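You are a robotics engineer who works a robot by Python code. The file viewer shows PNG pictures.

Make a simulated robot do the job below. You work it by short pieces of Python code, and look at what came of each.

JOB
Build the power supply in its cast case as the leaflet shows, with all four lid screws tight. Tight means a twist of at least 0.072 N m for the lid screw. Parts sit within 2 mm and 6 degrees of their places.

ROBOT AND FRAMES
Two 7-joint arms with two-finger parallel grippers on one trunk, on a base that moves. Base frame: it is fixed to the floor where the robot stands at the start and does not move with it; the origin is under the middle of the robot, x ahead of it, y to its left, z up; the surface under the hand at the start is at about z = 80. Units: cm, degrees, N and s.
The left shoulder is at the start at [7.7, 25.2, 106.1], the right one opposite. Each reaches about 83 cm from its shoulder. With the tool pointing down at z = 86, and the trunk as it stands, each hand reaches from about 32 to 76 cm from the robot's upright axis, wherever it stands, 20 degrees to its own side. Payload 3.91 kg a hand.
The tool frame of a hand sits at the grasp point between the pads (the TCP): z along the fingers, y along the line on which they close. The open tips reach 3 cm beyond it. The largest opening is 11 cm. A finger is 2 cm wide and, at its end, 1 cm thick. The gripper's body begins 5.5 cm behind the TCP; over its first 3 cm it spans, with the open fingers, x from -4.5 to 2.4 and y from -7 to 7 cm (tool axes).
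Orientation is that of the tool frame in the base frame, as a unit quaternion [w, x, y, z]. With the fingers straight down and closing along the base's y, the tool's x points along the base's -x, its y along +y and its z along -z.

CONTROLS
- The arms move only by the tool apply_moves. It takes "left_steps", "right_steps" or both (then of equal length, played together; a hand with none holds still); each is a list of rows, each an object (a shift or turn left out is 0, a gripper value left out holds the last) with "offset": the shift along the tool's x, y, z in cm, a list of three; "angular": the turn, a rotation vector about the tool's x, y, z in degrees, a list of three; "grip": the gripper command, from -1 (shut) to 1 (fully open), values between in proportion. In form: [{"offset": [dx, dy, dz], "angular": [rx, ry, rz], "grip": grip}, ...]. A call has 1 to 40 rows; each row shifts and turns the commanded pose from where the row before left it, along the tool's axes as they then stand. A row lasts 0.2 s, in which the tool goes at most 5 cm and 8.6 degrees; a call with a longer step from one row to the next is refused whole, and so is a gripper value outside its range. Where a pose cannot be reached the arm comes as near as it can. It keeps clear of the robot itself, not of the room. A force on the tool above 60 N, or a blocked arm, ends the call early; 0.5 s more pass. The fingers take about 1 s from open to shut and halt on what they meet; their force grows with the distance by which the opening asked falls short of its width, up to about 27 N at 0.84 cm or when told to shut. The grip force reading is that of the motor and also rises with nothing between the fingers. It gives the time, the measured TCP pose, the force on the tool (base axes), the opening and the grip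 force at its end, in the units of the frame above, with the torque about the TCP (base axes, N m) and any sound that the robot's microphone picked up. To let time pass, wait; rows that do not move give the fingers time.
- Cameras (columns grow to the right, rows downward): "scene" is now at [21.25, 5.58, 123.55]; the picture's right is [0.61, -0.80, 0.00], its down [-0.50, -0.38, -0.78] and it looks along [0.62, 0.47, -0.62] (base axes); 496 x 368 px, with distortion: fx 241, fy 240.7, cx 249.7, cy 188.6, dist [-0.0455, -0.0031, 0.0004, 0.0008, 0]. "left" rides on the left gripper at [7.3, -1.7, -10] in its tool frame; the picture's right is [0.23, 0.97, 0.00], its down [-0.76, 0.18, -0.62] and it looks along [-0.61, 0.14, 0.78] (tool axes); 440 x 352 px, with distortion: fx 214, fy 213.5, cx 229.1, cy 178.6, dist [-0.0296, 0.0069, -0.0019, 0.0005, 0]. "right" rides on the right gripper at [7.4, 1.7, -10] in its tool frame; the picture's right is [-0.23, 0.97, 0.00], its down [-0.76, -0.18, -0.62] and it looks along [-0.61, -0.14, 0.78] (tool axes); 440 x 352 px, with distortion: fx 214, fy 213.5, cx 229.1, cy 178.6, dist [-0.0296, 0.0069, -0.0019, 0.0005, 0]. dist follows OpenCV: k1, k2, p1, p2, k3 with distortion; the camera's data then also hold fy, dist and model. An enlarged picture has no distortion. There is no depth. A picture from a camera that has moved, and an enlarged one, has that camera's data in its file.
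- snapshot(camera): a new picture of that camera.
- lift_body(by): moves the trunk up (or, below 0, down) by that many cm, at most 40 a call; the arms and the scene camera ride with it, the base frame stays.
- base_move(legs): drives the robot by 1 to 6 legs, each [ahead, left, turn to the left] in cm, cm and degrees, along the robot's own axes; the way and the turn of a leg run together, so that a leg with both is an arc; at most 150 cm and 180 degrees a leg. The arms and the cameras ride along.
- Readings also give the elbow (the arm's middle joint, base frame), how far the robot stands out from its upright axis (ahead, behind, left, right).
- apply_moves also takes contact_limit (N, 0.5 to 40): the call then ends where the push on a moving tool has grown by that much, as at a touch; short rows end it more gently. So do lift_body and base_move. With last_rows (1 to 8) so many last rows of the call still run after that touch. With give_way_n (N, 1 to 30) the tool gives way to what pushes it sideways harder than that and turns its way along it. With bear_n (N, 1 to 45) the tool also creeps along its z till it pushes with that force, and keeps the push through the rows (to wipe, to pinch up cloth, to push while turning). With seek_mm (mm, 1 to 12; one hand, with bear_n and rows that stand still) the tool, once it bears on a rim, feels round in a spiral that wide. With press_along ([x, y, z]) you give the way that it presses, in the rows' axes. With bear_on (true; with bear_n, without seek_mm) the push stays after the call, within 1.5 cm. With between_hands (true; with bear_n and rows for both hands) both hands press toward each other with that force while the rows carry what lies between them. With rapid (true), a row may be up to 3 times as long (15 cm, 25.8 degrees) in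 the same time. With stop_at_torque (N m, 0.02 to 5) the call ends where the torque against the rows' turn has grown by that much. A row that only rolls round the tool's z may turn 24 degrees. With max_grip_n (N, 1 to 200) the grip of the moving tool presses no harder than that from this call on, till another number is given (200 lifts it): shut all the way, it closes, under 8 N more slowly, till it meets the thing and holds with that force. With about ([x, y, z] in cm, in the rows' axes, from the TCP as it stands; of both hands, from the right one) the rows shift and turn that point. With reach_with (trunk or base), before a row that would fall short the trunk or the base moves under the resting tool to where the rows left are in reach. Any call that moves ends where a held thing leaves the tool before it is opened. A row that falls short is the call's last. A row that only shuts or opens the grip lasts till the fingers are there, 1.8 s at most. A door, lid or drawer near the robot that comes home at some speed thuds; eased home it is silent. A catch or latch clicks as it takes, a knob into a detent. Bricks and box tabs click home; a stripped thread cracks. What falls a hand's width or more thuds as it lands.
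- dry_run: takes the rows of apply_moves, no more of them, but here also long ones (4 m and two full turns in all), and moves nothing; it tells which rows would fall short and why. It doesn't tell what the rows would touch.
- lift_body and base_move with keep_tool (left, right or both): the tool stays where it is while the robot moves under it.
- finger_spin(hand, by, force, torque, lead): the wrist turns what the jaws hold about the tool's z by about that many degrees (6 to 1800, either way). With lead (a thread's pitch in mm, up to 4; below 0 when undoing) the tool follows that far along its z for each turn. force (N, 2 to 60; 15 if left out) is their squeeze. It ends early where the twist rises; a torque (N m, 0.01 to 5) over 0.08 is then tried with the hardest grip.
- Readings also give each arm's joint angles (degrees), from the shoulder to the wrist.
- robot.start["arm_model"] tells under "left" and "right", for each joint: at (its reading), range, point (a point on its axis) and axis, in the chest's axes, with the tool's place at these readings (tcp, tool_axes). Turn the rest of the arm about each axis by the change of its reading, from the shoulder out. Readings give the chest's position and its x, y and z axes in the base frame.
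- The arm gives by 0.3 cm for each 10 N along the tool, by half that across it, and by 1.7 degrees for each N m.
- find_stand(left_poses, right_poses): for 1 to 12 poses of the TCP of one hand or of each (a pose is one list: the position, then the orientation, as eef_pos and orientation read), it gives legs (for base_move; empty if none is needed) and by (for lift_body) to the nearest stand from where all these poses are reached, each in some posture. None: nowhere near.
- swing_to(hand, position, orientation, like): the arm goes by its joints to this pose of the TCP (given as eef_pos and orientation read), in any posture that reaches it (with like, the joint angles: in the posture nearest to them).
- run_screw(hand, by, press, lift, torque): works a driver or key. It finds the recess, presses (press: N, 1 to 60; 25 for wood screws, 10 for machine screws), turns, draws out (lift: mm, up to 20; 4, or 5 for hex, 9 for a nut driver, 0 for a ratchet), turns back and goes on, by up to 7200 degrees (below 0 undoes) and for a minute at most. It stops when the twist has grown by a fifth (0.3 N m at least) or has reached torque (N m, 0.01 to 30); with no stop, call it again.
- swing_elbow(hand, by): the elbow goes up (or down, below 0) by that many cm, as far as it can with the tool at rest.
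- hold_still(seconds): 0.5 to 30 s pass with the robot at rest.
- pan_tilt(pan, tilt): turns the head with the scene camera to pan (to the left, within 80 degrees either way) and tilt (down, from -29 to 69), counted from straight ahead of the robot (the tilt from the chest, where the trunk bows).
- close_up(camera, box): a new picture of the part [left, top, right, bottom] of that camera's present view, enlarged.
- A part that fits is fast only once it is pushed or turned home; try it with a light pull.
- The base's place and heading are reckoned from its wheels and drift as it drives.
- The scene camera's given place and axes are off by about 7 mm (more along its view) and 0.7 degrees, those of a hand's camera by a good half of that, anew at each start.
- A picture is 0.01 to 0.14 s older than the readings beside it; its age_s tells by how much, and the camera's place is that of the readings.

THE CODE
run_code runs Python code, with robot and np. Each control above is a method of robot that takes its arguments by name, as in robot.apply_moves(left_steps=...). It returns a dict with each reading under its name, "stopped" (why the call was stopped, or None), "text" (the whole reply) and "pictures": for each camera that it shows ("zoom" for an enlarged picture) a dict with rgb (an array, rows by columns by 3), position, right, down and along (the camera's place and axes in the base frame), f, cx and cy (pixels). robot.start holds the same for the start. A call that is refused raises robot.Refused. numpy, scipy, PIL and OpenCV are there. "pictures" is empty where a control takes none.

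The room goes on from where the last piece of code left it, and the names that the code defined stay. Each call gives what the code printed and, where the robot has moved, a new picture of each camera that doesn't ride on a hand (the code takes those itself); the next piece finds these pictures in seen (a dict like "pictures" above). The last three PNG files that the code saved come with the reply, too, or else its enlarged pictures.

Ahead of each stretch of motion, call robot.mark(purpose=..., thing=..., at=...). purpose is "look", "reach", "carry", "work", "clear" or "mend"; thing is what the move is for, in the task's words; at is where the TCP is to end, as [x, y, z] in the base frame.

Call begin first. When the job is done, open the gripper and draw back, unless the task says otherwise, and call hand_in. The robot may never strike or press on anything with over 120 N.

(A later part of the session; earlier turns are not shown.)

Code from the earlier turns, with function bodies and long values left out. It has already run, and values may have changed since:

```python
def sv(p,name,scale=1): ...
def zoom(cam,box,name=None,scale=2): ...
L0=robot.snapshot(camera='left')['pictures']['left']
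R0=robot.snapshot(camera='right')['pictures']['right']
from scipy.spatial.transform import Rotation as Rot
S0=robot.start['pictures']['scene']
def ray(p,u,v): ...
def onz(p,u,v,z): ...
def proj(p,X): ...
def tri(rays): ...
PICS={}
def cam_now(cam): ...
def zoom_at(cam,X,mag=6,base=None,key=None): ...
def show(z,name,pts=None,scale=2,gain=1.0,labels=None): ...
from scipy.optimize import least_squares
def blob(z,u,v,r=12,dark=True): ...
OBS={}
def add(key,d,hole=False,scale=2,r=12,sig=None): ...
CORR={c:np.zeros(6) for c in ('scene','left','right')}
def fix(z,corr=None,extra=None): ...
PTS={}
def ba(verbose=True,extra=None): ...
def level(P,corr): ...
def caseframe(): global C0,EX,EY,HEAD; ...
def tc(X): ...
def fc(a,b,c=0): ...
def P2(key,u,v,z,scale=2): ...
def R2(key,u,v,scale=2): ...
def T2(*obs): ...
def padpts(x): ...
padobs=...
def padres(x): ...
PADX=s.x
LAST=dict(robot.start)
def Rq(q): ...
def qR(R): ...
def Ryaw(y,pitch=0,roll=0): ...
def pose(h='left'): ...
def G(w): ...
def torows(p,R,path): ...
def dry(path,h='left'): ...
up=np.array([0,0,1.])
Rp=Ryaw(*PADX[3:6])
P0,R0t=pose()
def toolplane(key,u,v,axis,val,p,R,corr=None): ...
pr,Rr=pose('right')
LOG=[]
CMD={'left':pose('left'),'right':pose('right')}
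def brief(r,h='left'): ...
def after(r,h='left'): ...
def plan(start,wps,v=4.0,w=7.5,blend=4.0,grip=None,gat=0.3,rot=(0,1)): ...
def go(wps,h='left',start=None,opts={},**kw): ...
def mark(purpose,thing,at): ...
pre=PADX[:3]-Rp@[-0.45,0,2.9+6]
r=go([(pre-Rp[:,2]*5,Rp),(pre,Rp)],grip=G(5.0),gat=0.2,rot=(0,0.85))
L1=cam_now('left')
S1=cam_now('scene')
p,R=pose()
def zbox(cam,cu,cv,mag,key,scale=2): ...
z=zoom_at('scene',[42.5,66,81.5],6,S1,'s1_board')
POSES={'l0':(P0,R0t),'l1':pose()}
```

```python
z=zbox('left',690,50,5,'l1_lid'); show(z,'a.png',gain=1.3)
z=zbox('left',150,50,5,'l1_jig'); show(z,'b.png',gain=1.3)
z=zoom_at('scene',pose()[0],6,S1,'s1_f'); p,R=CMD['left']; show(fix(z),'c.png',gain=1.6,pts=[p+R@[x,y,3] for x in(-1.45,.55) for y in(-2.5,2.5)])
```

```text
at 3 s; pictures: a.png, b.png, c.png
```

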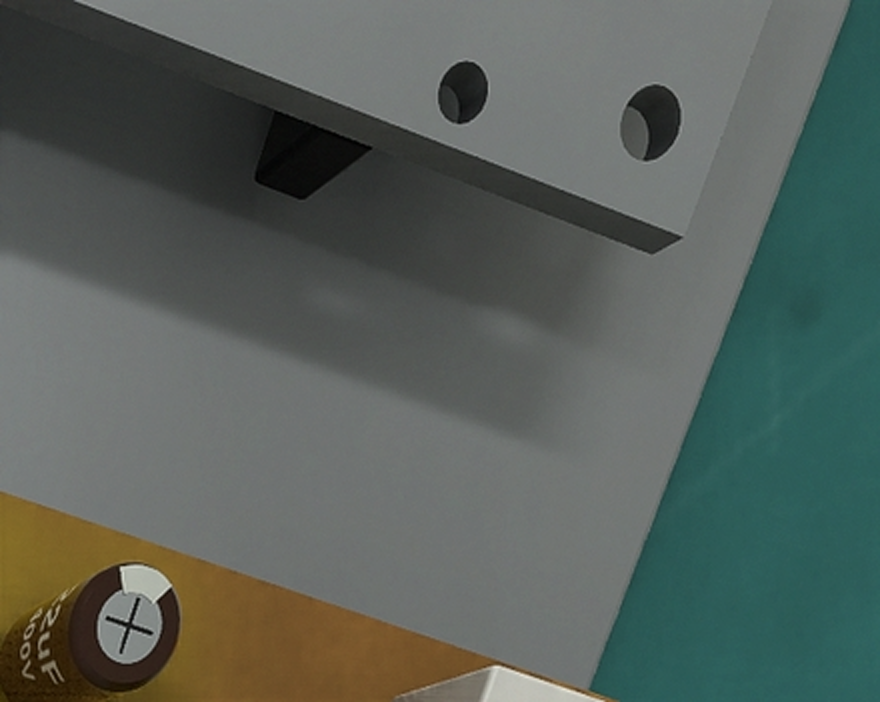

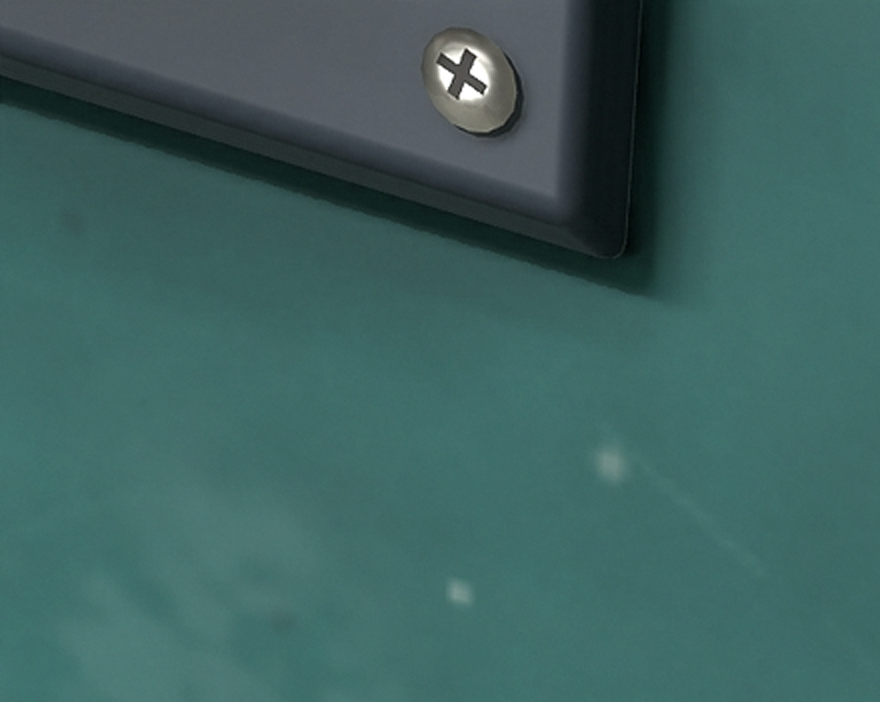

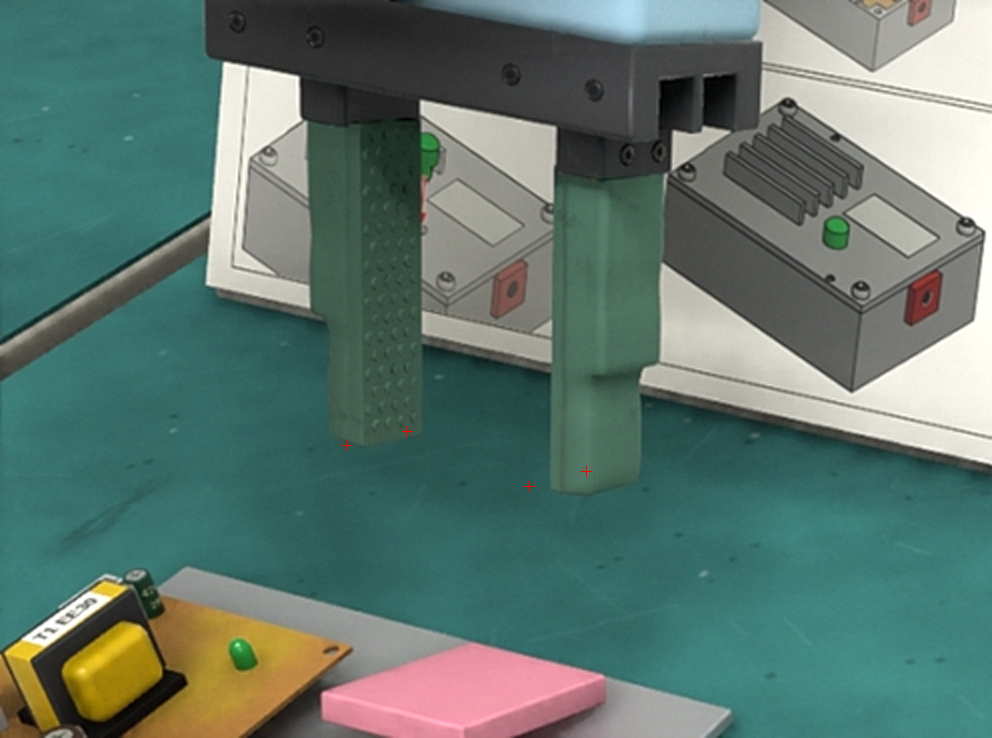

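```python
az,ti=np.radians(13),np.radians(38.6)
MR=np.array([[np.sin(az),np.cos(az),0],[-np.cos(az)*np.cos(ti),np.sin(az)*np.cos(ti),-np.sin(ti)],[-np.cos(az)*np.sin(ti),np.sin(az)*np.sin(ti),np.cos(ti)]]).T
MP=np.array([7.308,-1.687,-10])
def toolof(z):
    Rc=np.stack([z['right'],z['down'],z['along']],1); U,_,Vt=np.linalg.svd(Rc); R=U@Vt@MR.T
    return z['position']-R@MP,R
STOP={'0':toolof(L0),'1':toolof(L1)}; WID={'0':10.98,'1':4.97}
for k in '01':
    p,R=STOP[k]; print(p,POSES['l'+k][0]-p,np.degrees(Rot.from_matrix(POSES['l'+k][1]@R.T).as_rotvec()))
def stopof(key):
    s=key.split('_')[0][1:]; return s or '0'
add('l1_lid',dict(lpF=(463,92.5),lFL=(651,122.5)),sig=0.6)
add('l1_jig',dict(jFL=(461,73)),sig=1.2)
add('l1_board',dict(pcbNR=(310.5,62),pcbFR=(189,475),pcbFL=(513,559),cap=(416,124),cap2=(471,528),relNR=(611,146),relNL=(686,169),relFL=(641,287),relFR=(568,264),trFL=(460,683),pcNR=(299,37),pcFR=(166,488),pcFL=(522,579),tNR=(498,221),tNL=(554,237),tFL=(490,420),tFR=(436,407)),sig=0.6)
add('l0_board',dict(pcbNR=(387,258),pcbNL=(700,242),cap=(476,327),cap2=(543,505),relNR=(640,293),relNL=(708,290),relFL=(677,358),relFR=(611,361),pcNR=(377,247),pcFR=(291,505),pcNL=(721,230),tNR=(545,391),tNL=(591,388),tFR=(502,492)),sig=0.7)
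add('s1_board',dict(pcbNR=(357,469),pcbNL=(122,401),pcbFR=(581,289),cap=(310,377),cap2=(389,215),relNR=(168,362),relNL=(123,348),relFL=(188,301),relFR=(235,314),pcNR=(359,482),pcFR=(602,286),pcNL=(100,405),tNR=(279,301),tNL=(254,290),tFR=(383,226),trFR=(978,350),trFL=(438,208)),sig=0.8)
add('l1_pad',dict(trFR=(167,499)),sig=0.8)
for k in [k for k in OBS if k[1] in('padNL','padNLb','led')]: del OBS[k]
FOBS=[('l0_fm',-1,0,538,294),('l0_fm',-1,1,539,485),('l0_fp',1,0,381,267),('l0_fp',1,1,297,421),('s_fp',1,0,405,426),('s_fp',1,1,566,357),('l1_pad',-1,0,277,501),('l1_pad',1,0,636,575),('s1_f',1,0,362,446),('s1_f',1,1,422,433),('s1_f',-1,0,550,490)]
FING=np.array([0.5,-1.45,3.0,0.05]); DS={}
def applyd(z,stop,d):
    p0=STOP[stop][0]; Rd=Rot.from_rotvec(np.radians(d[3:])).as_matrix(); q=dict(z)
    q['position']=p0+d[:3]+Rd@(z['position']-p0)
    for a in('right','down','along'): q[a]=Rd@z[a]
    return q
def ba2(show_pts=(),sp=0.03,sr=0.05,quiet=False):
    global FING
    names=sorted({n for k,n in OBS}); use=[]
    for n in names:
        ks=[k for k,m in OBS if m==n]; P=np.array([PICS[k]['position'] for k in ks])
        if len(ks)>1 and np.ptp(P,axis=0).max()>3:
            use.append(n); PTS[n]=tri([ray(fix(PICS[k]),*OBS[(k,n)][:2]) for k in ks])[0]
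    cams=list(CORR); keys=sorted({k for k,n in OBS if n in use}); stops=sorted({stopof(k) for k in keys if PICS[k]['cam']=='left'}|{stopof(f[0]) for f in FOBS})
    tab={k:([use.index(n) for kk,n in OBS if kk==k and n in use],np.array([OBS[(kk,n)] for kk,n in OBS if kk==k and n in use])) for k in keys}
    pri={c:(np.array([.4,.4,.7,.5,.5,.5]) if c.startswith('scene') else np.array([.25,.25,.4,.3,.3,.3])) for c in cams}
    nc=6*len(cams); ns=nc+6*len(stops); nf=ns+4
    def res(x,det=False):
        corr={c:x[6*i:6*i+6] for i,c in enumerate(cams)}; ds={s:x[nc+6*i:nc+6*i+6] for i,s in enumerate(stops)}; F=x[ns:nf]; X=x[nf:].reshape(-1,3)
        out=[corr[c]/pri[c] for c in cams]+[ds[s]/np.array([sp]*3+[sr]*3) for s in stops]+[np.array([(F[2]-3)/0.1,(F[3]-0.04)/0.05])]; D={}
        def cam(k):
            z=fix(PICS[k],corr)
            return applyd(z,stopof(k),ds[stopof(k)]) if z['cam']=='left' else z
        for k in keys:
            idx,o=tab[k]; e=proj(cam(k),X[idx])-o[:,:2]; D[k]=e; out.append((e/o[:,2:3]).ravel())
        fe=[]
        for k,sg,j,u,v in FOBS:
            s=stopof(k); p,R=STOP[s]; Xf=p+ds[s][:3]+Rot.from_rotvec(np.radians(ds[s][3:])).as_matrix()@R@[F[j],sg*(WID[s]/2+F[3]),F[2]]
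            fe.append(proj(cam(k),Xf)[0]-[(u+.5)/2-.5,(v+.5)/2-.5])
        D['f']=np.array(fe); out.append(D['f'].ravel()/1.5)
        out.append(level(dict(zip(use,X)),corr))
        return D if det else np.concatenate(out)
    x0=np.concatenate([CORR[c] for c in cams]+[DS.get(s,np.zeros(6)) for s in stops]+[FING]+[PTS[n] for n in use])
    s=least_squares(res,x0,loss='soft_l1',f_scale=2,max_nfev=25,ftol=1e-5,x_scale='jac')
    sd=np.sqrt(np.diag(np.linalg.inv(s.jac.T@s.jac)))
    for i,c in enumerate(cams): CORR[c]=s.x[6*i:6*i+6]; print(c,CORR[c],'sd',sd[6*i:6*i+6])
    for i,c in enumerate(stops): DS[c]=s.x[nc+6*i:nc+6*i+6]; print('stop',c,DS[c])
    FING=s.x[ns:nf]; print('fing',FING,sd[ns:nf],'cost',s.cost)
    for i,n in enumerate(use): PTS[n]=s.x[nf+3*i:nf+3*i+3]
    D=res(s.x,True); print('finger res',np.hypot(*D['f'].T))
    for k in keys:
        e=np.hypot(*D[k].T); bad=[(use[tab[k][0][j]],round(float(e[j]),1)) for j in np.nonzero(e>2)[0]]
        if bad or not quiet: print(k,'rms %.2f'%np.sqrt((e**2).mean()),bad)
    for n in show_pts: i=use.index(n); print(n,PTS[n],sd[nf+3*i:nf+3*i+3])
    caseframe()
def camk(k):
    z=fix(PICS[k]); s=stopof(k)
    return applyd(z,s,DS[s]) if (z['cam']=='left' and s in DS) else z
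def P2(key,u,v,z,scale=2): return onz(camk(key),(u+.5)/scale-.5,(v+.5)/scale-.5,z)
def R2(key,u,v,scale=2): return ray(camk(key),(u+.5)/scale-.5,(v+.5)/scale-.5)
ba2(['NL','NR','FL','FR','trFL','trNL','s1','s4','pcbNR','pcbFR','pcbNL','tNR','tNL','tFR','lFL'])
padobs+=[('l1_pad',0,605,305),('l1_pad',1,375,247),('l1_pad',2,326,509),('l1_pad',3,523,551),('l1_pad',5,380,232),('l1_pad',4,601,289)]
def padres(x):
    P=padpts(x); return np.concatenate([proj(camk(k),P[i])[0]-[(u+.5)/2-.5,(v+.5)/2-.5] for k,i,u,v in padobs])
s=least_squares(padres,PADX); print(s.x,np.abs(s.fun).max()); print(padpts(s.x)[:,2]); PADX=s.x
```

```text
[ 29.04  37.23 106.65] [-0.04 -0.12  0.14] [ 0.09 -0.18 -0.08]
[49.36 62.01 89.57] [0.03 0.12 0.08] [-0.07 -0.19 -0.16]
scene [ 0.2  -0.06  1.15 -0.7   0.03 -0.18] sd [0.15 0.12 0.14 0.08 0.09 0.1 ]
left [ 0.08 -0.28 -0.82 -0.2   0.27  0.05] sd [0.05 0.14 0.12 0.12 0.09 0.1 ]
right [ 0.16  0.   -0.06  0.2   0.06  0.08] sd [0.13 0.17 0.17 0.2  0.17 0.12]
stop 0 [-0.01  0.01  0.    0.02 -0.    0.01]
stop 1 [ 0.   -0.01 -0.   -0.02 -0.01  0.  ]
fing [ 0.66 -1.29  2.99  0.1 ] [0.15 0.15 0.09 0.02] cost 38.46751986792421
finger res [0.48 0.34 1.48 0.45 1.06 0.69 0.28 0.86 0.34 0.75 0.36]
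l0_board rms 0.53 []
l0_box rms 0.60 []
l0_case rms 0.68 []
l0_jig rms 0.19 []
l0_lid rms 0.27 []
l1_board rms 0.38 []
l1_jig rms 0.06 []
l1_lid rms 0.28 []
l1_pad rms 0.19 []
r0_box rms 0.61 []
r0_case rms 0.18 []
s1_board rms 0.97 [('tNR', 3.0)]
s_box rms 0.75 []
s_case rms 0.55 []
s_jig rms 0.36 []
s_lid rms 0.25 []
s_pad rms 0.37 []
NL [34.78 40.47 85.13] [0.14 0.04 0.1 ]
NR [38.23 29.   85.13] [0.15 0.04 0.1 ]
FL [43.   42.94 85.13] [0.14 0.04 0.1 ]
FR [46.45 31.47 85.13] [0.16 0.04 0.1 ]
trFL [45.52 73.5  80.24] [0.13 0.09 0.11]
trNL [21.66 66.3  80.24] [0.11 0.1  0.11]
s1 [41.37 17.99 81.72] [0.16 0.07 0.11]
s4 [43.96  9.36 81.72] [0.17 0.08 0.11]
pcbNR [38.12 63.07 81.72] [0.13 0.06 0.1 ]
pcbFR [45.01 65.16 81.71] [0.13 0.07 0.11]
pcbNL [36.12 69.87 81.63] [0.13 0.14 0.15]
tNR [39.27 66.6  84.18] [0.13 0.06 0.1 ]
tNL [38.99 67.53 84.21] [0.13 0.07 0.1 ]
tFR [42.13 67.44 84.25] [0.13 0.07 0.11]
lFL [32.18 66.84 81.96] [0.12 0.06 0.1 ]
C0 [40.62 35.97 85.13] head 16.73 dims 8.587 11.981
[45.99 61.05 81.59 18.2  21.8   0.06  4.92  3.92  0.69] 1.1763439756066703
[82.82 82.82 80.99 81.   82.18 82.18 80.35 80.36]
at 3 s; pictures: none, as the robot has not moved
```

```python
def grip(g,n=None,h='left',extra=0):
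    o={} if n is None else dict(max_grip_n=n)
    return after(robot.apply_moves(**{h+'_steps':[dict(grip=g)]+[dict(offset=[0,0,0])]*extra},**o),h)
def stop(name):
    global LN,SN
    LN=cam_now('left'); LN['cam']='left'; SN=cam_now('scene'); SN['cam']='scene'
    STOP[name]=toolof(LN); WID[name]=LAST['left_width']; p,R=STOP[name]
    print('stop',name,p,'cam-cmd',p-CMD['left'][0],np.degrees(Rot.from_matrix(R@CMD['left'][1].T).as_rotvec()),'read-cam',pose()[0]-p,np.degrees(Rot.from_matrix(pose()[1]@R.T).as_rotvec()))
    return p,R
CMD['left']=STOP['1']
Rp=Ryaw(*PADX[3:6]); tgt=PADX[:3]-Rp@[-0.3,0,2.9]
mark('reach','thermal pad',tgt)
r=go([(tgt,Rp)],v=1.6)
stop('2')
z=zoom_at('left',PADX[:3],2.4,LN,'l2_pad'); show(fix(z),'a.png',pts=padpts(PADX))
z=zoom_at('scene',PADX[:3],6,SN,'s2_pad'); show(fix(z),'b.png',gain=1.3)
```

```text
t 4.5 stopped: None | p [46.7, 61.3, 84.41] F [-0.2, -1.2, 0.1] T [0.02, 0.0, 0.01] w 4.97 gf 0.1 | q [-29.8, 126.5, 18.4, 54.1, 134.6, -86.9, -2.1]
   left joints allow a turn about the tool's z of : [170.0, -180.0]
6 rows; read-aim [-0.05  0.    0.02] [-0.03  0.03  0.22]
stop 2 [46.74 61.34 84.41] cam-cmd [-0.01  0.04  0.02] [0.14 0.13 0.24] read-cam [-0.04 -0.04 -0.  ] [-0.17 -0.1  -0.02]
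at 5 s; pictures: scene, a.png, b.png
```

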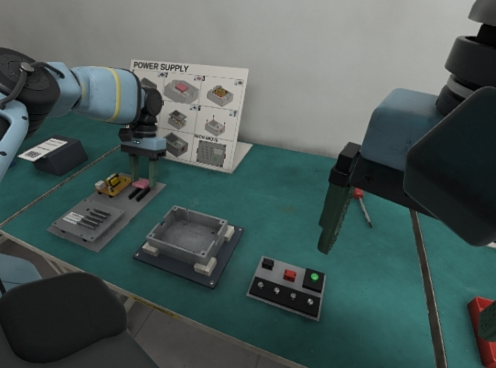

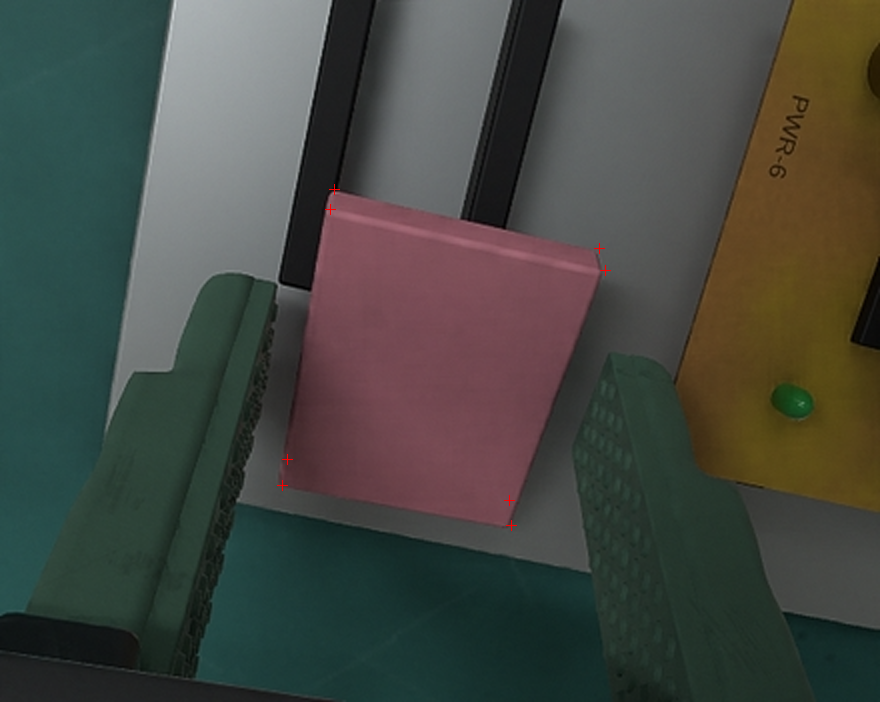

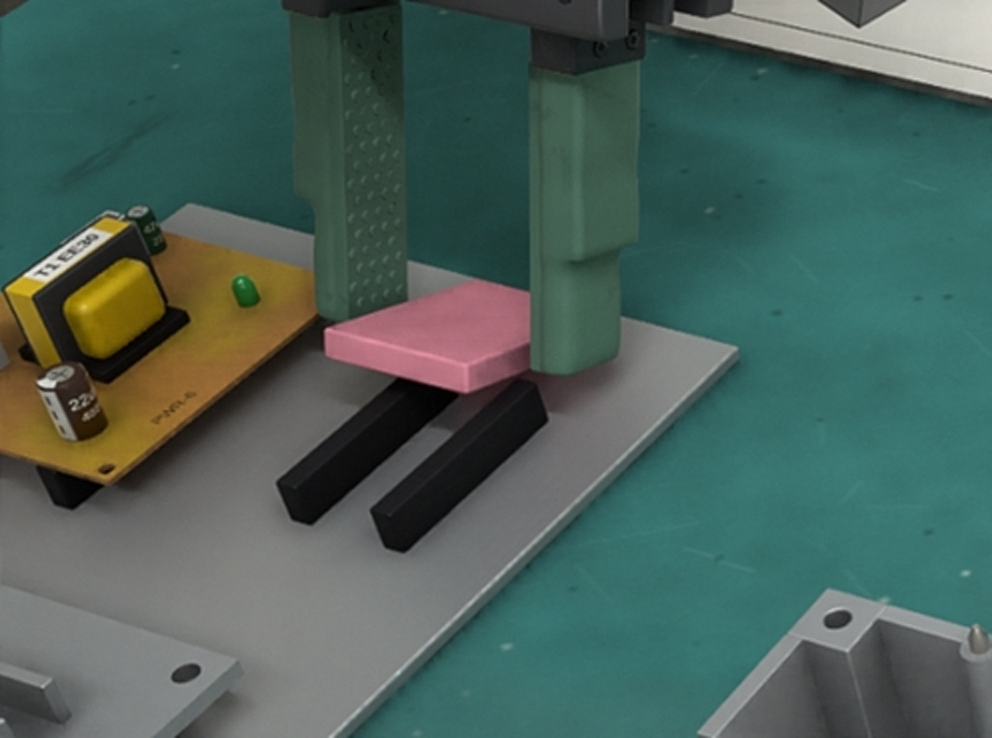

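```python
grip(-1,12)
Rc=Ryaw(HEAD-90); above=fc(0,0,5.5)-Rc@[-0.3,0,0]
if 3.5<LAST['left_width']<4.2:
    mark('carry','thermal pad',above)
    p0=CMD['left'][0]
    go([(p0+[0.6,0,8.5],None),(above+[0,0,3],None),(above,Rc)],rot=(0.1,0.92),blend=5)
    stop('3'); sv(LN,'a.png',2)
    p,R=STOP['3']
    z=zoom_at('left',p+R@[-.3,0,2.9],2.4,LN,'l3_pad'); show(fix(z),'b.png')
    z=zoom_at('scene',p+R@[-.3,0,3.5],6,SN,'s3_pad'); show(fix(z),'c.png',gain=1.3)
```

```text
t 5.5 stopped: None | p [46.6, 61.31, 84.4] F [0.2, 0.3, 0.3] T [-0.01, 0.02, -0.01] w 3.94 gf 9.9 | q [-29.8, 126.4, 18.4, 54.1, 134.5, -86.9, -2.2]
   left_mean force : [0.18, -0.03, 0.06]
   right_mean force : [-0.04, -0.08, -0.06]
   left joints allow a turn about the tool's z of : [170.0, -180.0]
t 9.5 stopped: None | p [40.58, 36.39, 90.49] F [-0.5, -0.2, -0.9] T [-0.01, 0.0, 0.01] w 3.94 gf 10.5 | q [4.9, 116.0, 22.8, 125.3, 105.4, -71.3, -29.2]
   left joints allow a turn about the tool's z of : [140.0, -220.0]
17 rows; read-aim [ 0.05  0.13 -0.14] [-0.07 -0.09  0.01]
stop 3 [40.63 36.31 90.62] cam-cmd [ 0.1   0.06 -0.01] [-0.1  -0.03  0.24] read-cam [-0.05  0.08 -0.13] [ 0.04 -0.07 -0.23]
at 9 s; pictures: scene, a.png, b.png, c.png
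```

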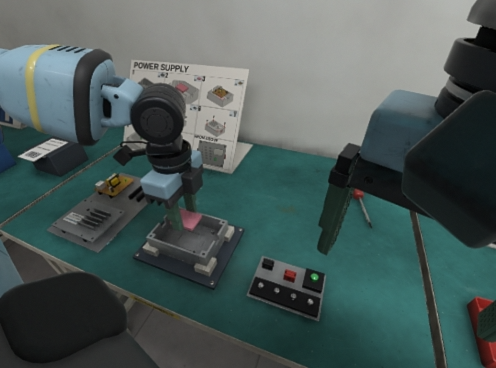

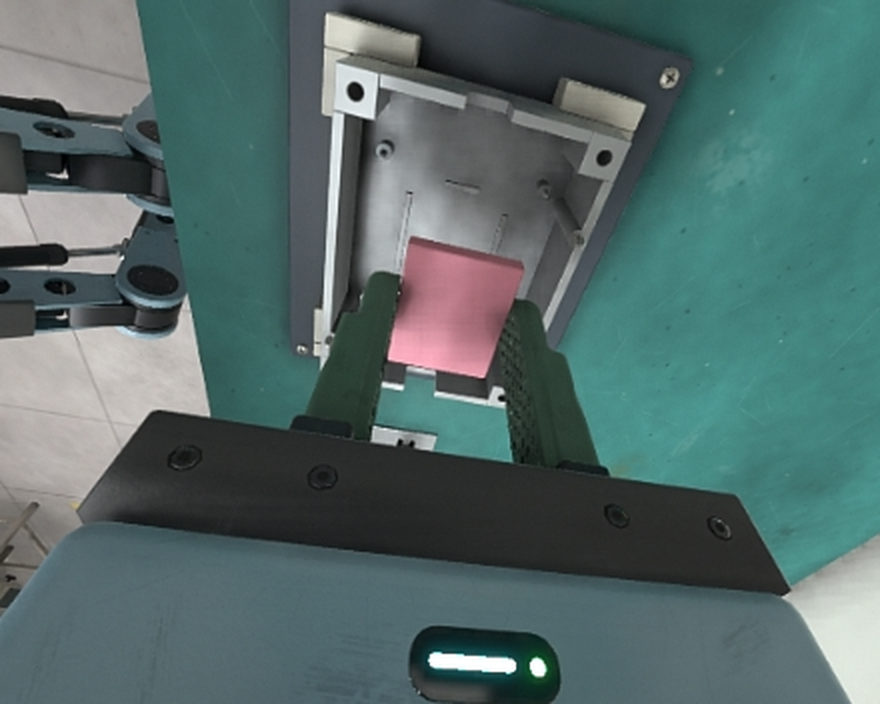

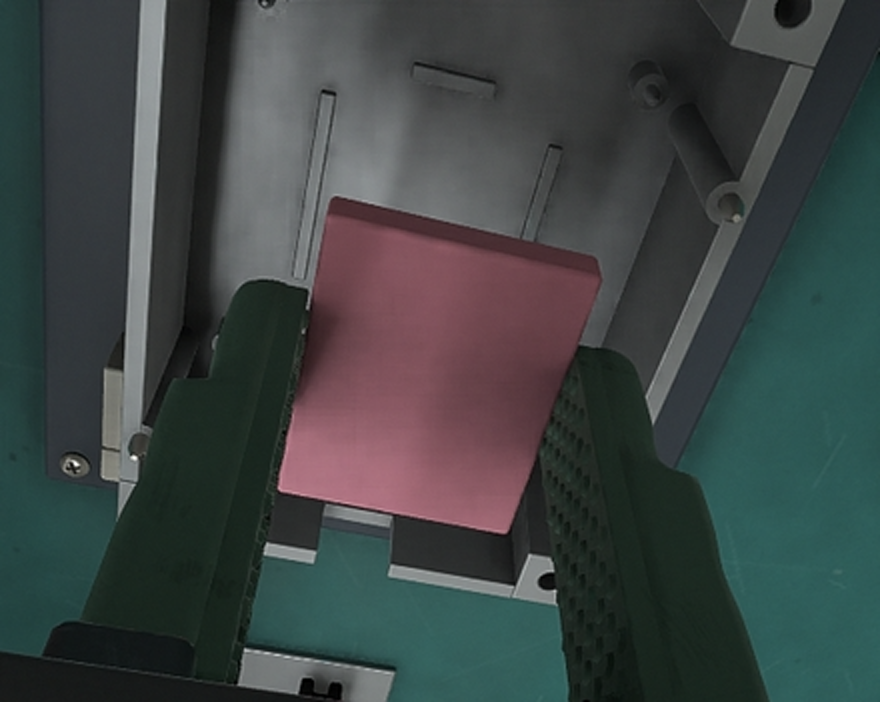

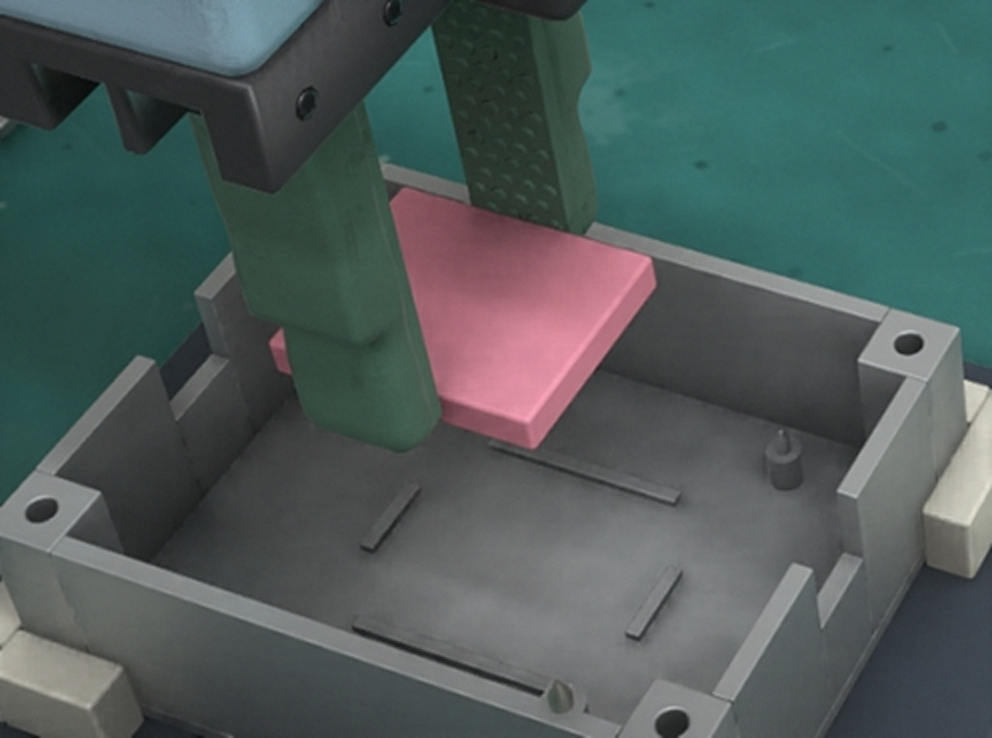

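```python
z=zbox('left',400,125,4,'l3_a'); show(fix(z),'a.png',gain=1.3,pts=[PTS['NL']])
z=zbox('left',590,160,4,'l3_b'); show(fix(z),'b.png',gain=1.3,pts=[PTS[n] for n in('FL','jFL','bFL','pinF')])
z=zbox('left',400,370,3.5,'l3_c'); show(fix(z),'c.png',gain=1.3,pts=[PTS[n] for n in('FR','jNR','pinN')])
```

```text
at 9 s; pictures: a.png, b.png, c.png
```

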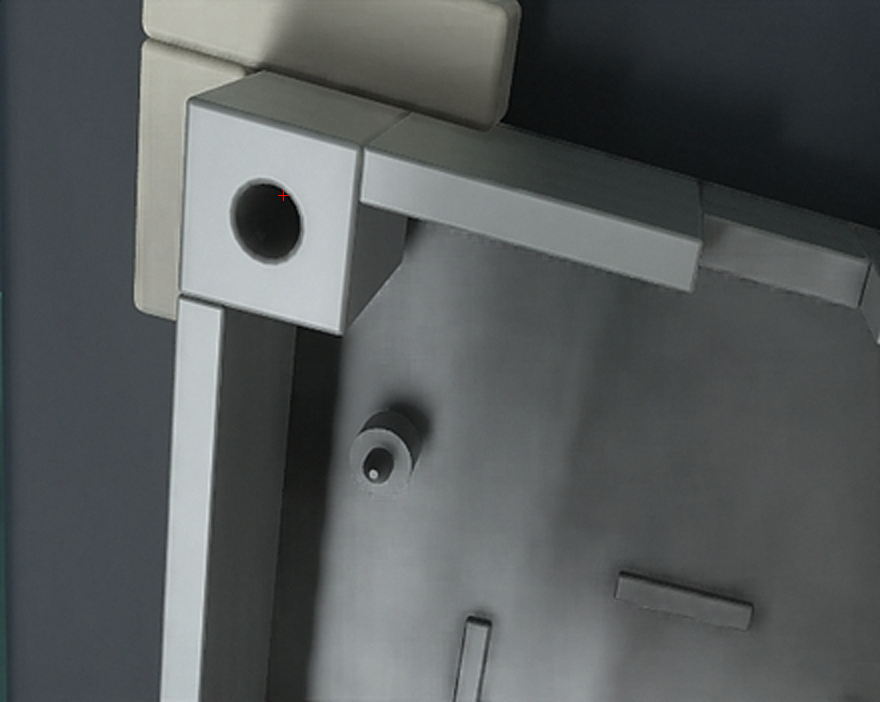

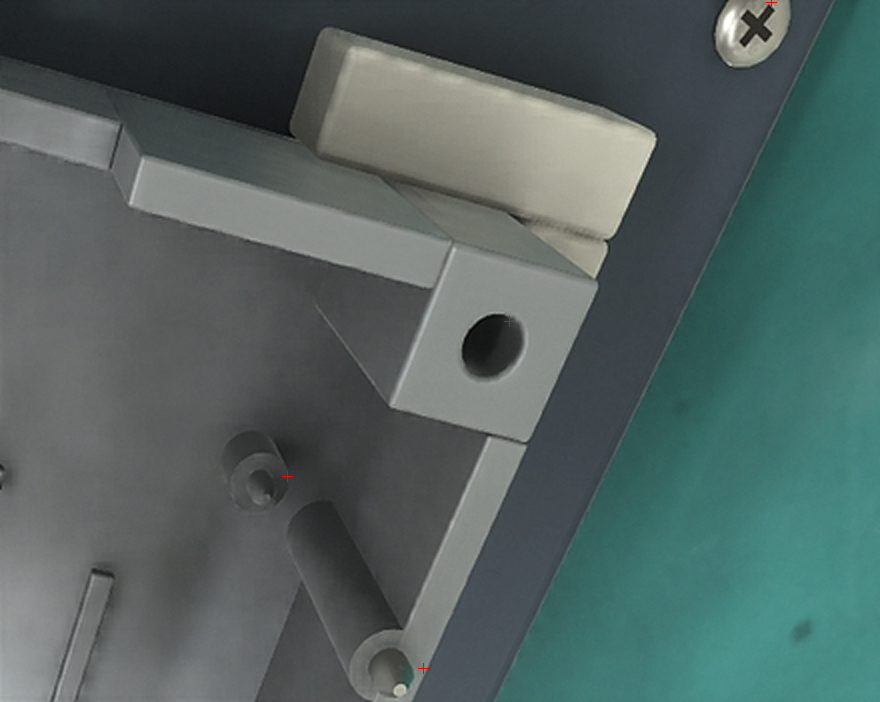

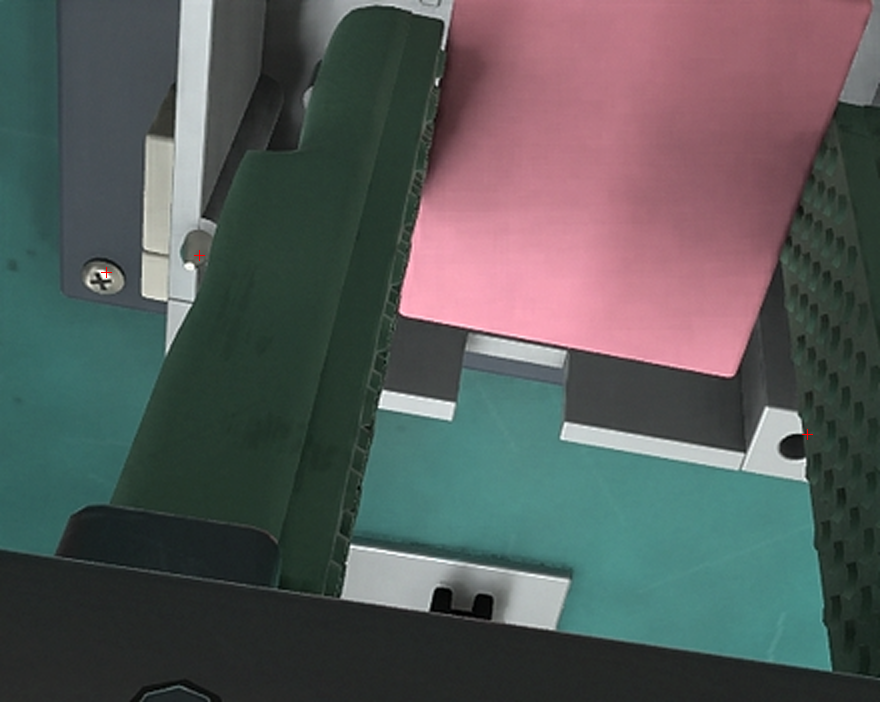

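```python
add('l3_a',dict(NL=(267,221)),True,r=27)
add('l3_b',dict(FL=(493,346)),True,r=23)
add('l3_b',dict(jFL=(757,25),bFL=(267,499),pinF=(401,690)),sig=1)
add('l3_c',dict(jNR=(100,280),pinN=(189,266),FR=(796,446)),sig=1)
add('l3_a',dict(bNL=(373,474)),sig=1)
FOBS+=[('l3_pad',-1,0,308,289)]
ba2(['NL','NR','FL','FR','trFL','s1','s4','pcbNR','pcbFR','bFL','pinF','pinN'],quiet=True)
DIM=PADX[6:].copy()
ob=[('l3_pad',0,602,277),('l3_pad',1,328,214),('l3_pad',2,277,491),('l3_pad',3,510,535),('l3_pad',5,332,196),('l3_pad',4,596,257),('s3_pad',0,404,187),('s3_pad',3,652,258),('s3_pad',2,528,424),('s3_pad',6,535,449),('s3_pad',7,656,285),('s3_pad',1,270,342)]
def padres2(x):
    P=padpts(x); return np.concatenate([proj(camk(k),P[i])[0]-[(u+.5)/2-.5,(v+.5)/2-.5] for k,i,u,v in ob])
s=least_squares(padres2,np.r_[fc(0,0,2.6),HEAD-90,0,0,DIM]); print(s.x,np.abs(s.fun).max(),tc(s.x[:3]),s.x[3]+90-HEAD); PADH=s.x
p,R=STOP['3']; print('in tool',R.T@(s.x[:3]-p))
for n,a,b in [('ribF_L',('s_case',495,301),('l3_b',103,573)),('ribL_F',('s3_pad',414,486),('l3_a',751,617)),('ribL_N',('s3_pad',367,546),('l3_a',617,586)),('ribN_L',('s3_pad',356,622),('l3_a',479,620))]:
    X,e=T2(a,b); print(n,tc(X),e)
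for n in ('bFL','bFR','pinF','pinN'): print(n,tc(PTS[n]))
print('bNL',tc(P2('l3_a',373,474,PTS['bFL'][2])))
print('floor',tc(T2(('s_case',412,226),('l3_b',316,305))[0]), 'post top',tc(T2(('s_case',461,229),('l3_b',259,481),('l0_case',583,463))[0]))
for nm,k,u,v in [('Lnotch N out','l3_a',702,239),('Lnotch N in','l3_a',693,293),('Lnotch F out','l3_b',141,154),('Lnotch F in','l3_b',130,206),('Rnotch N in','l3_c',456,402),('R N out','l3_c',453,420),('R F in','l3_c',564,421),('R F out','l3_c',559,439)]: print(nm,tc(P2(k,u,v,C0[2])))
print('notch bottom',tc(T2(('s3_pad',227,361),('l3_b',110,170))[0]),tc(T2(('s3_pad',843,553),('l3_c',567,351))[0]))
```

```text
scene [ 0.08 -0.01  1.01 -0.63  0.09 -0.26] sd [0.07 0.09 0.11 0.07 0.07 0.08]
left [ 0.13 -0.44 -0.96 -0.34  0.22 -0.02] sd [0.03 0.07 0.08 0.08 0.08 0.08]
right [ 0.14 -0.03 -0.21  0.16  0.04  0.04] sd [0.13 0.14 0.14 0.19 0.17 0.12]
stop 0 [ 0.01 -0.01  0.01  0.03 -0.01 -0.01]
stop 1 [ 0.01 -0.01 -0.   -0.02 -0.01  0.  ]
stop 3 [-0.02  0.02 -0.01 -0.    0.01  0.02]
fing [ 0.84 -1.12  2.96  0.1 ] [0.04 0.05 0.09 0.02] cost 42.580010844893664
finger res [0.74 0.66 0.87 0.39 0.7  0.31 0.16 1.11 0.46 0.81 0.28 0.26]
s1_board rms 0.97 [('tNR', 3.0)]
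NL [34.65 40.42 85.23] [0.03 0.03 0.09]
NR [38.1  28.96 85.23] [0.04 0.03 0.09]
FL [42.88 42.9  85.23] [0.04 0.03 0.09]
FR [46.32 31.44 85.23] [0.04 0.04 0.09]
trFL [45.4  73.44 80.32] [0.06 0.07 0.1 ]
s1 [41.25 17.96 81.84] [0.06 0.05 0.1 ]
s4 [43.85  9.33 81.84] [0.07 0.07 0.1 ]
pcbNR [38.  63.  81.8] [0.05 0.04 0.09]
pcbFR [44.89 65.1  81.8 ] [0.05 0.05 0.1 ]
bFL [42.83 40.39 82.81] [0.05 0.03 0.1 ]
pinF [44.05 40.13 85.81] [0.05 0.03 0.1 ]
pinN [37.3  30.58 85.75] [0.04 0.04 0.09]
C0 [40.49 35.93 85.23] head 16.74 dims 8.590 11.970
[ 40.68  36.07  87.77 -73.56  -0.97   0.07   4.95   3.95   0.65] 1.19886721409992 [0.22 0.08 2.54] -0.2981837175780093
in tool [-0.24 -0.03  2.85]
ribF_L [ 2.27  1.96 -3.74] [0.02 0.02]
ribL_F [ 0.82  2.75 -3.68] [0.01 0.01]
ribL_N [-0.75  2.74 -3.63] [0.01 0.01]
ribN_L [-2.22  1.99 -3.68] [0. 0.]
bFL [ 3.52  3.6  -2.42]
bFR [ 3.55 -3.59 -2.41]
pinF [4.62 2.99 0.58]
pinN [-4.6  -4.21  0.52]
bNL [-3.47  3.61 -2.42]
floor [ 3.66  5.3  -3.74] post top [ 3.51  3.6  -3.05]
Lnotch N out [-0.81  6.69  0.  ]
Lnotch N in [-0.79  6.29  0.  ]
Lnotch F out [0.8  6.68 0.  ]
Lnotch F in [0.83 6.29 0.  ]
Rnotch N in [-0.81 -6.28  0.  ]
R N out [-0.79 -6.65  0.  ]
R F in [ 0.8 -6.3  0. ]
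R F out [ 0.8  -6.68  0.  ]
notch bottom [ 0.79  6.31 -1.62] [ 0.79 -6.31 -1.59]
at 9 s; pictures: none, as the robot has not moved
```

```python
CMD['left']=STOP['3']; p,R=STOP['3']
Rpad=Rot.from_euler('ZYX',PADH[3:6],degrees=True).as_matrix(); Rd=Rot.from_euler('ZYX',[HEAD-90,-0.3,0],degrees=True).as_matrix()@Rpad.T
Rt=Rd@R; pt=fc(0.01,0,-3.8+0.33)+Rd@(p-PADH[:3])
mark('carry','thermal pad',pt)
go([(pt+up*3.5,None),(pt+up*0.45,Rt)],v=1.6,rot=(0,0.6),blend=1.2)
p,R=stop('4')
c=p+R@STOP['3'][1].T@(PADH[:3]-STOP['3'][0]); print('pad centre',tc(c))
z=zoom_at('left',c,2.0,LN,'l4_pad'); show(fix(z),'a.png',gain=1.3,pts=[fc(a,b,-3.68) for a,b in[(0.8,2.75),(-.8,2.75),(0.8,-2.75),(-.8,-2.75),(2.25,2),(-2.25,2)]])
z=zoom_at('scene',c,6,SN,'s4_pad'); show(fix(z),'b.png',gain=1.3)
```

```text
t 10.9 stopped: None | p [40.36, 36.02, 85.01] F [0.4, 0.6, 0.4] T [-0.02, 0.0, -0.01] w 3.94 gf 9.7 | q [-3.8, 117.7, 21.1, 125.9, 98.5, -63.4, -25.3]
   left joints allow a turn about the tool's z of : [140.0, -210.0]
6 rows; read-aim [-0.11 -0.13 -0.06] [0.08 0.19 0.14]
stop 4 [40.46 36.25 85.09] cam-cmd [-0.01  0.1   0.02] [0.08 0.29 0.23] read-cam [-0.1  -0.23 -0.08] [-0.   -0.1  -0.09]
pad centre [ 0.02  0.11 -3.  ]
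at 11 s; pictures: scene, a.png, b.png
```

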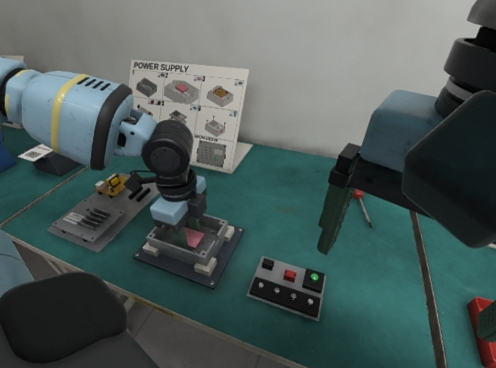

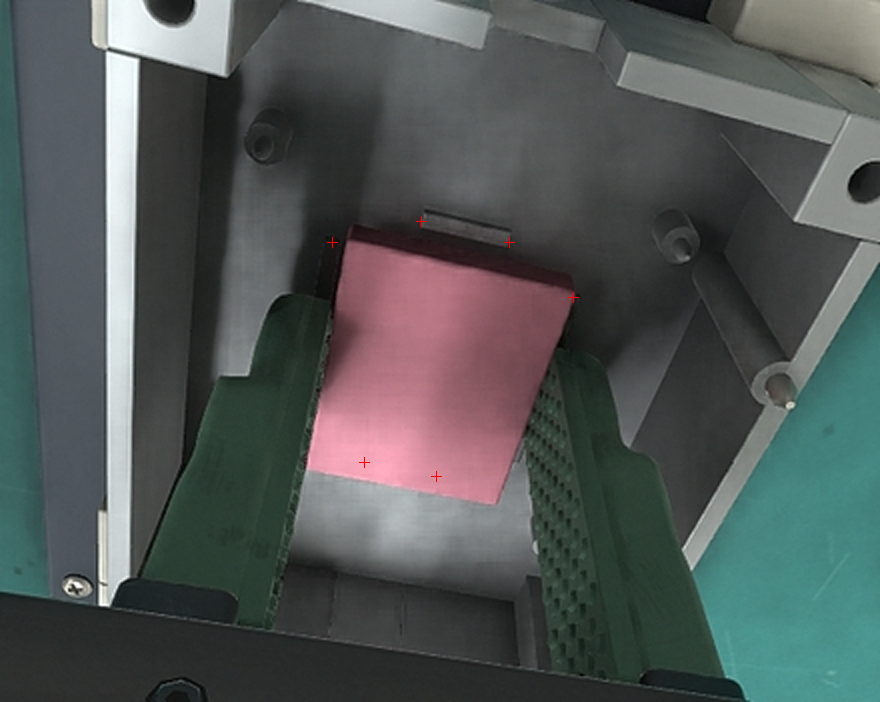

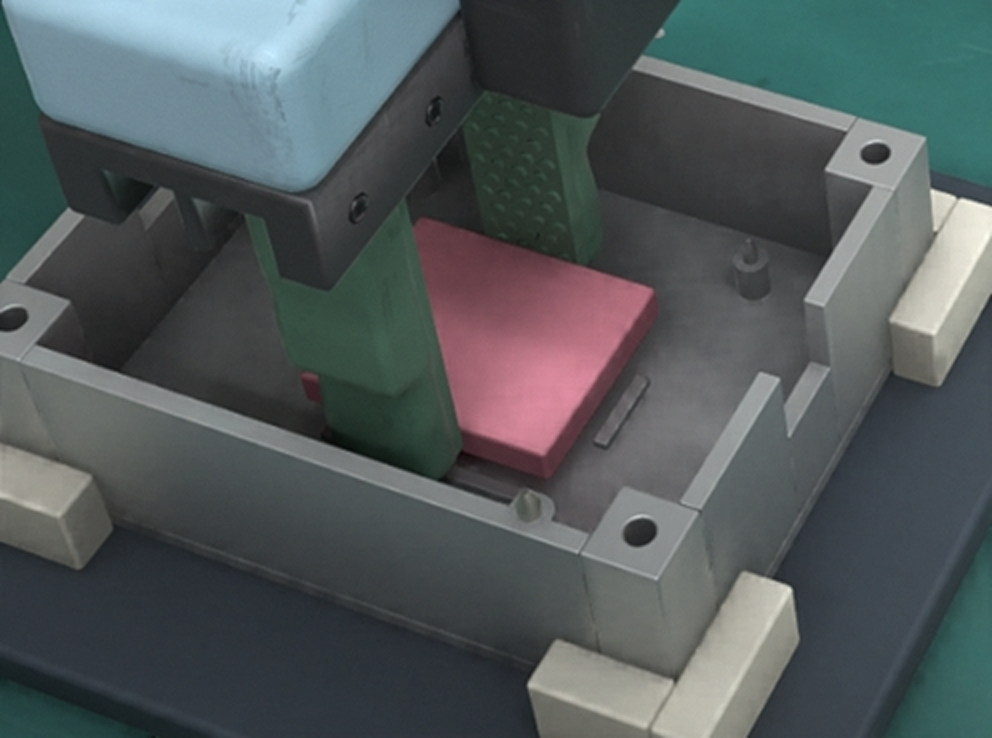

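```python
add('l4_pad',dict(pinF=(790,404),jNR=(75,589),bFL=(686,259)),sig=0.7)
z=zoom_at('left',PTS['NL'],4,LN,'l4_a'); 
z=zoom_at('left',PTS['FL'],4,LN,'l4_b')
def autohole(key,n,r):
    u,v=proj(camk(key),PTS[n])[0]; b=blob(PICS[key],u,v,r)
    print(key,n,'pred',(round(u,1),round(v,1)),'got',b)
    if b is not None: OBS[(key,n)]=(b[0],b[1],0.4)
autohole('l4_a','NL',45); autohole('l4_b','FL',40)
ba2(['NL','FL'],quiet=True,sp=0.05,sr=0.1)
ob=[('l4_pad',0,574,294),('l4_pad',1,345,239),('l4_pad',3,498,504),('l4_pad',5,350,225),('l4_pad',4,570,275),('s4_pad',0,421,219),('s4_pad',3,653,289),('s4_pad',2,544,454),('s4_pad',6,549,479),('s4_pad',7,657,316),('s4_pad',1,302,374)]
s=least_squares(padres2,np.r_[fc(0,0,-3),HEAD-90,0,0,DIM]); print(s.x,np.abs(s.fun).max(),tc(s.x[:3]),s.x[3]+90-HEAD)
```

```text
l4_a NL pred (np.float64(235.5), np.float64(251.3)) got (np.float64(234.58575727504703), np.float64(244.74226422146043), np.float64(27.782040797825363))
l4_b FL pred (np.float64(160.9), np.float64(236.6)) got (np.float64(163.9419210351692), np.float64(230.04742866622428), np.float64(21.20641851124411))
scene [ 0.07  0.    1.06 -0.65  0.09 -0.2 ] sd [0.09 0.1  0.12 0.07 0.09 0.09]
left [ 0.13 -0.4  -0.91 -0.25  0.2   0.03] sd [0.03 0.07 0.08 0.1  0.11 0.09]
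right [ 0.15 -0.06 -0.16  0.21  0.05  0.08] sd [0.13 0.15 0.14 0.19 0.17 0.12]
stop 0 [ 0.01 -0.01  0.01  0.06 -0.02  0.  ]
stop 1 [ 0.01 -0.02 -0.   -0.04 -0.01  0.  ]
stop 3 [-0.03  0.06 -0.01 -0.04  0.06  0.06]
stop 4 [ 0.01 -0.03 -0.01  0.03 -0.05 -0.04]
fing [ 0.81 -1.15  2.98  0.1 ] [0.05 0.06 0.09 0.02] cost 44.298787457027544
finger res [0.52 0.4  1.25 0.29 0.84 0.49 0.23 0.86 0.43 0.82 0.33 0.21]
s1_board rms 0.97 [('tNR', 3.0)]
NL [34.66 40.43 85.21] [0.04 0.04 0.09]
FL [42.89 42.91 85.21] [0.04 0.04 0.09]
C0 [40.49 35.94 85.21] head 16.70 dims 8.587 11.963
[ 40.5   35.97  82.2  -72.98  -0.13  -0.3    4.89   3.93   0.71] 1.5339978495210431 [ 0.02  0.02 -3.01] 0.3152342488560471
at 11 s; pictures: 076_zoom.png, 077_zoom.png
```

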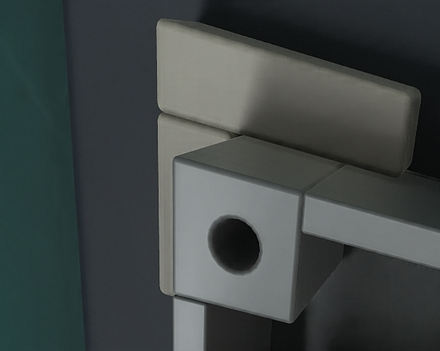

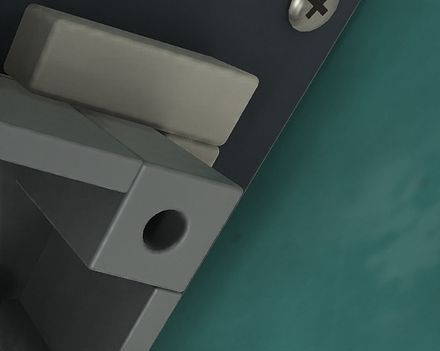

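```python
def down(d,limit=3,step=0.15,lat=(0,0,0),h='left',**o):
    p,R=CMD[h]; n=max(1,int(np.ceil(d/step))); lat=np.array(lat,float)
    path=[(p-up*d*(i+1)/n+lat*min(1,(i+1)/min(n,2)),R) for i in range(n)]
    r=robot.apply_moves(**{h+'_steps':torows(p,R,path)},contact_limit=limit,**o); after(r,h)
    q=path[-1][0].copy()
    if r['stopped']: q[2]=pose(h)[0][2]
    CMD[h]=(q,R); return r
r=down(0.8,3,0.12)
p,R=stop('5')
z=zoom_at('left',fc(0,0,-3.4),2.0,LN,'l5_pad'); show(fix(z),'a.png',gain=1.5)
z=zoom_at('scene',fc(0,0,-3.4),6,SN,'s5_pad'); show(fix(z),'b.png',gain=1.3)
```

```text
t 12.6 stopped: stopped in row 6 (left hand): the force on the tool changed by as much as was asked; the commanded pose now lies on the row's line, as far along as the tool got | p [40.45, 36.11, 84.67] F [0.1, -1.0, 0.7] T [-0.01, 0.04, -0.01] w 3.94 gf 10.1 | q [-4.3, 117.8, 21.0, 125.8, 98.0, -62.8, -25.0]
   left joints allow a turn about the tool's z of : [140.0, -210.0]
   stopped in row 6 (left hand) : the force on the tool changed by as much as was asked; the commanded pose now lies on the row's line, as far along as the tool got
stop 5 [40.48 36.12 84.75] cam-cmd [ 0.01 -0.03  0.08] [0.05 0.13 0.27] read-cam [-0.03 -0.01 -0.08] [-0.14  0.03 -0.28]
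at 13 s; pictures: scene, a.png, b.png
```

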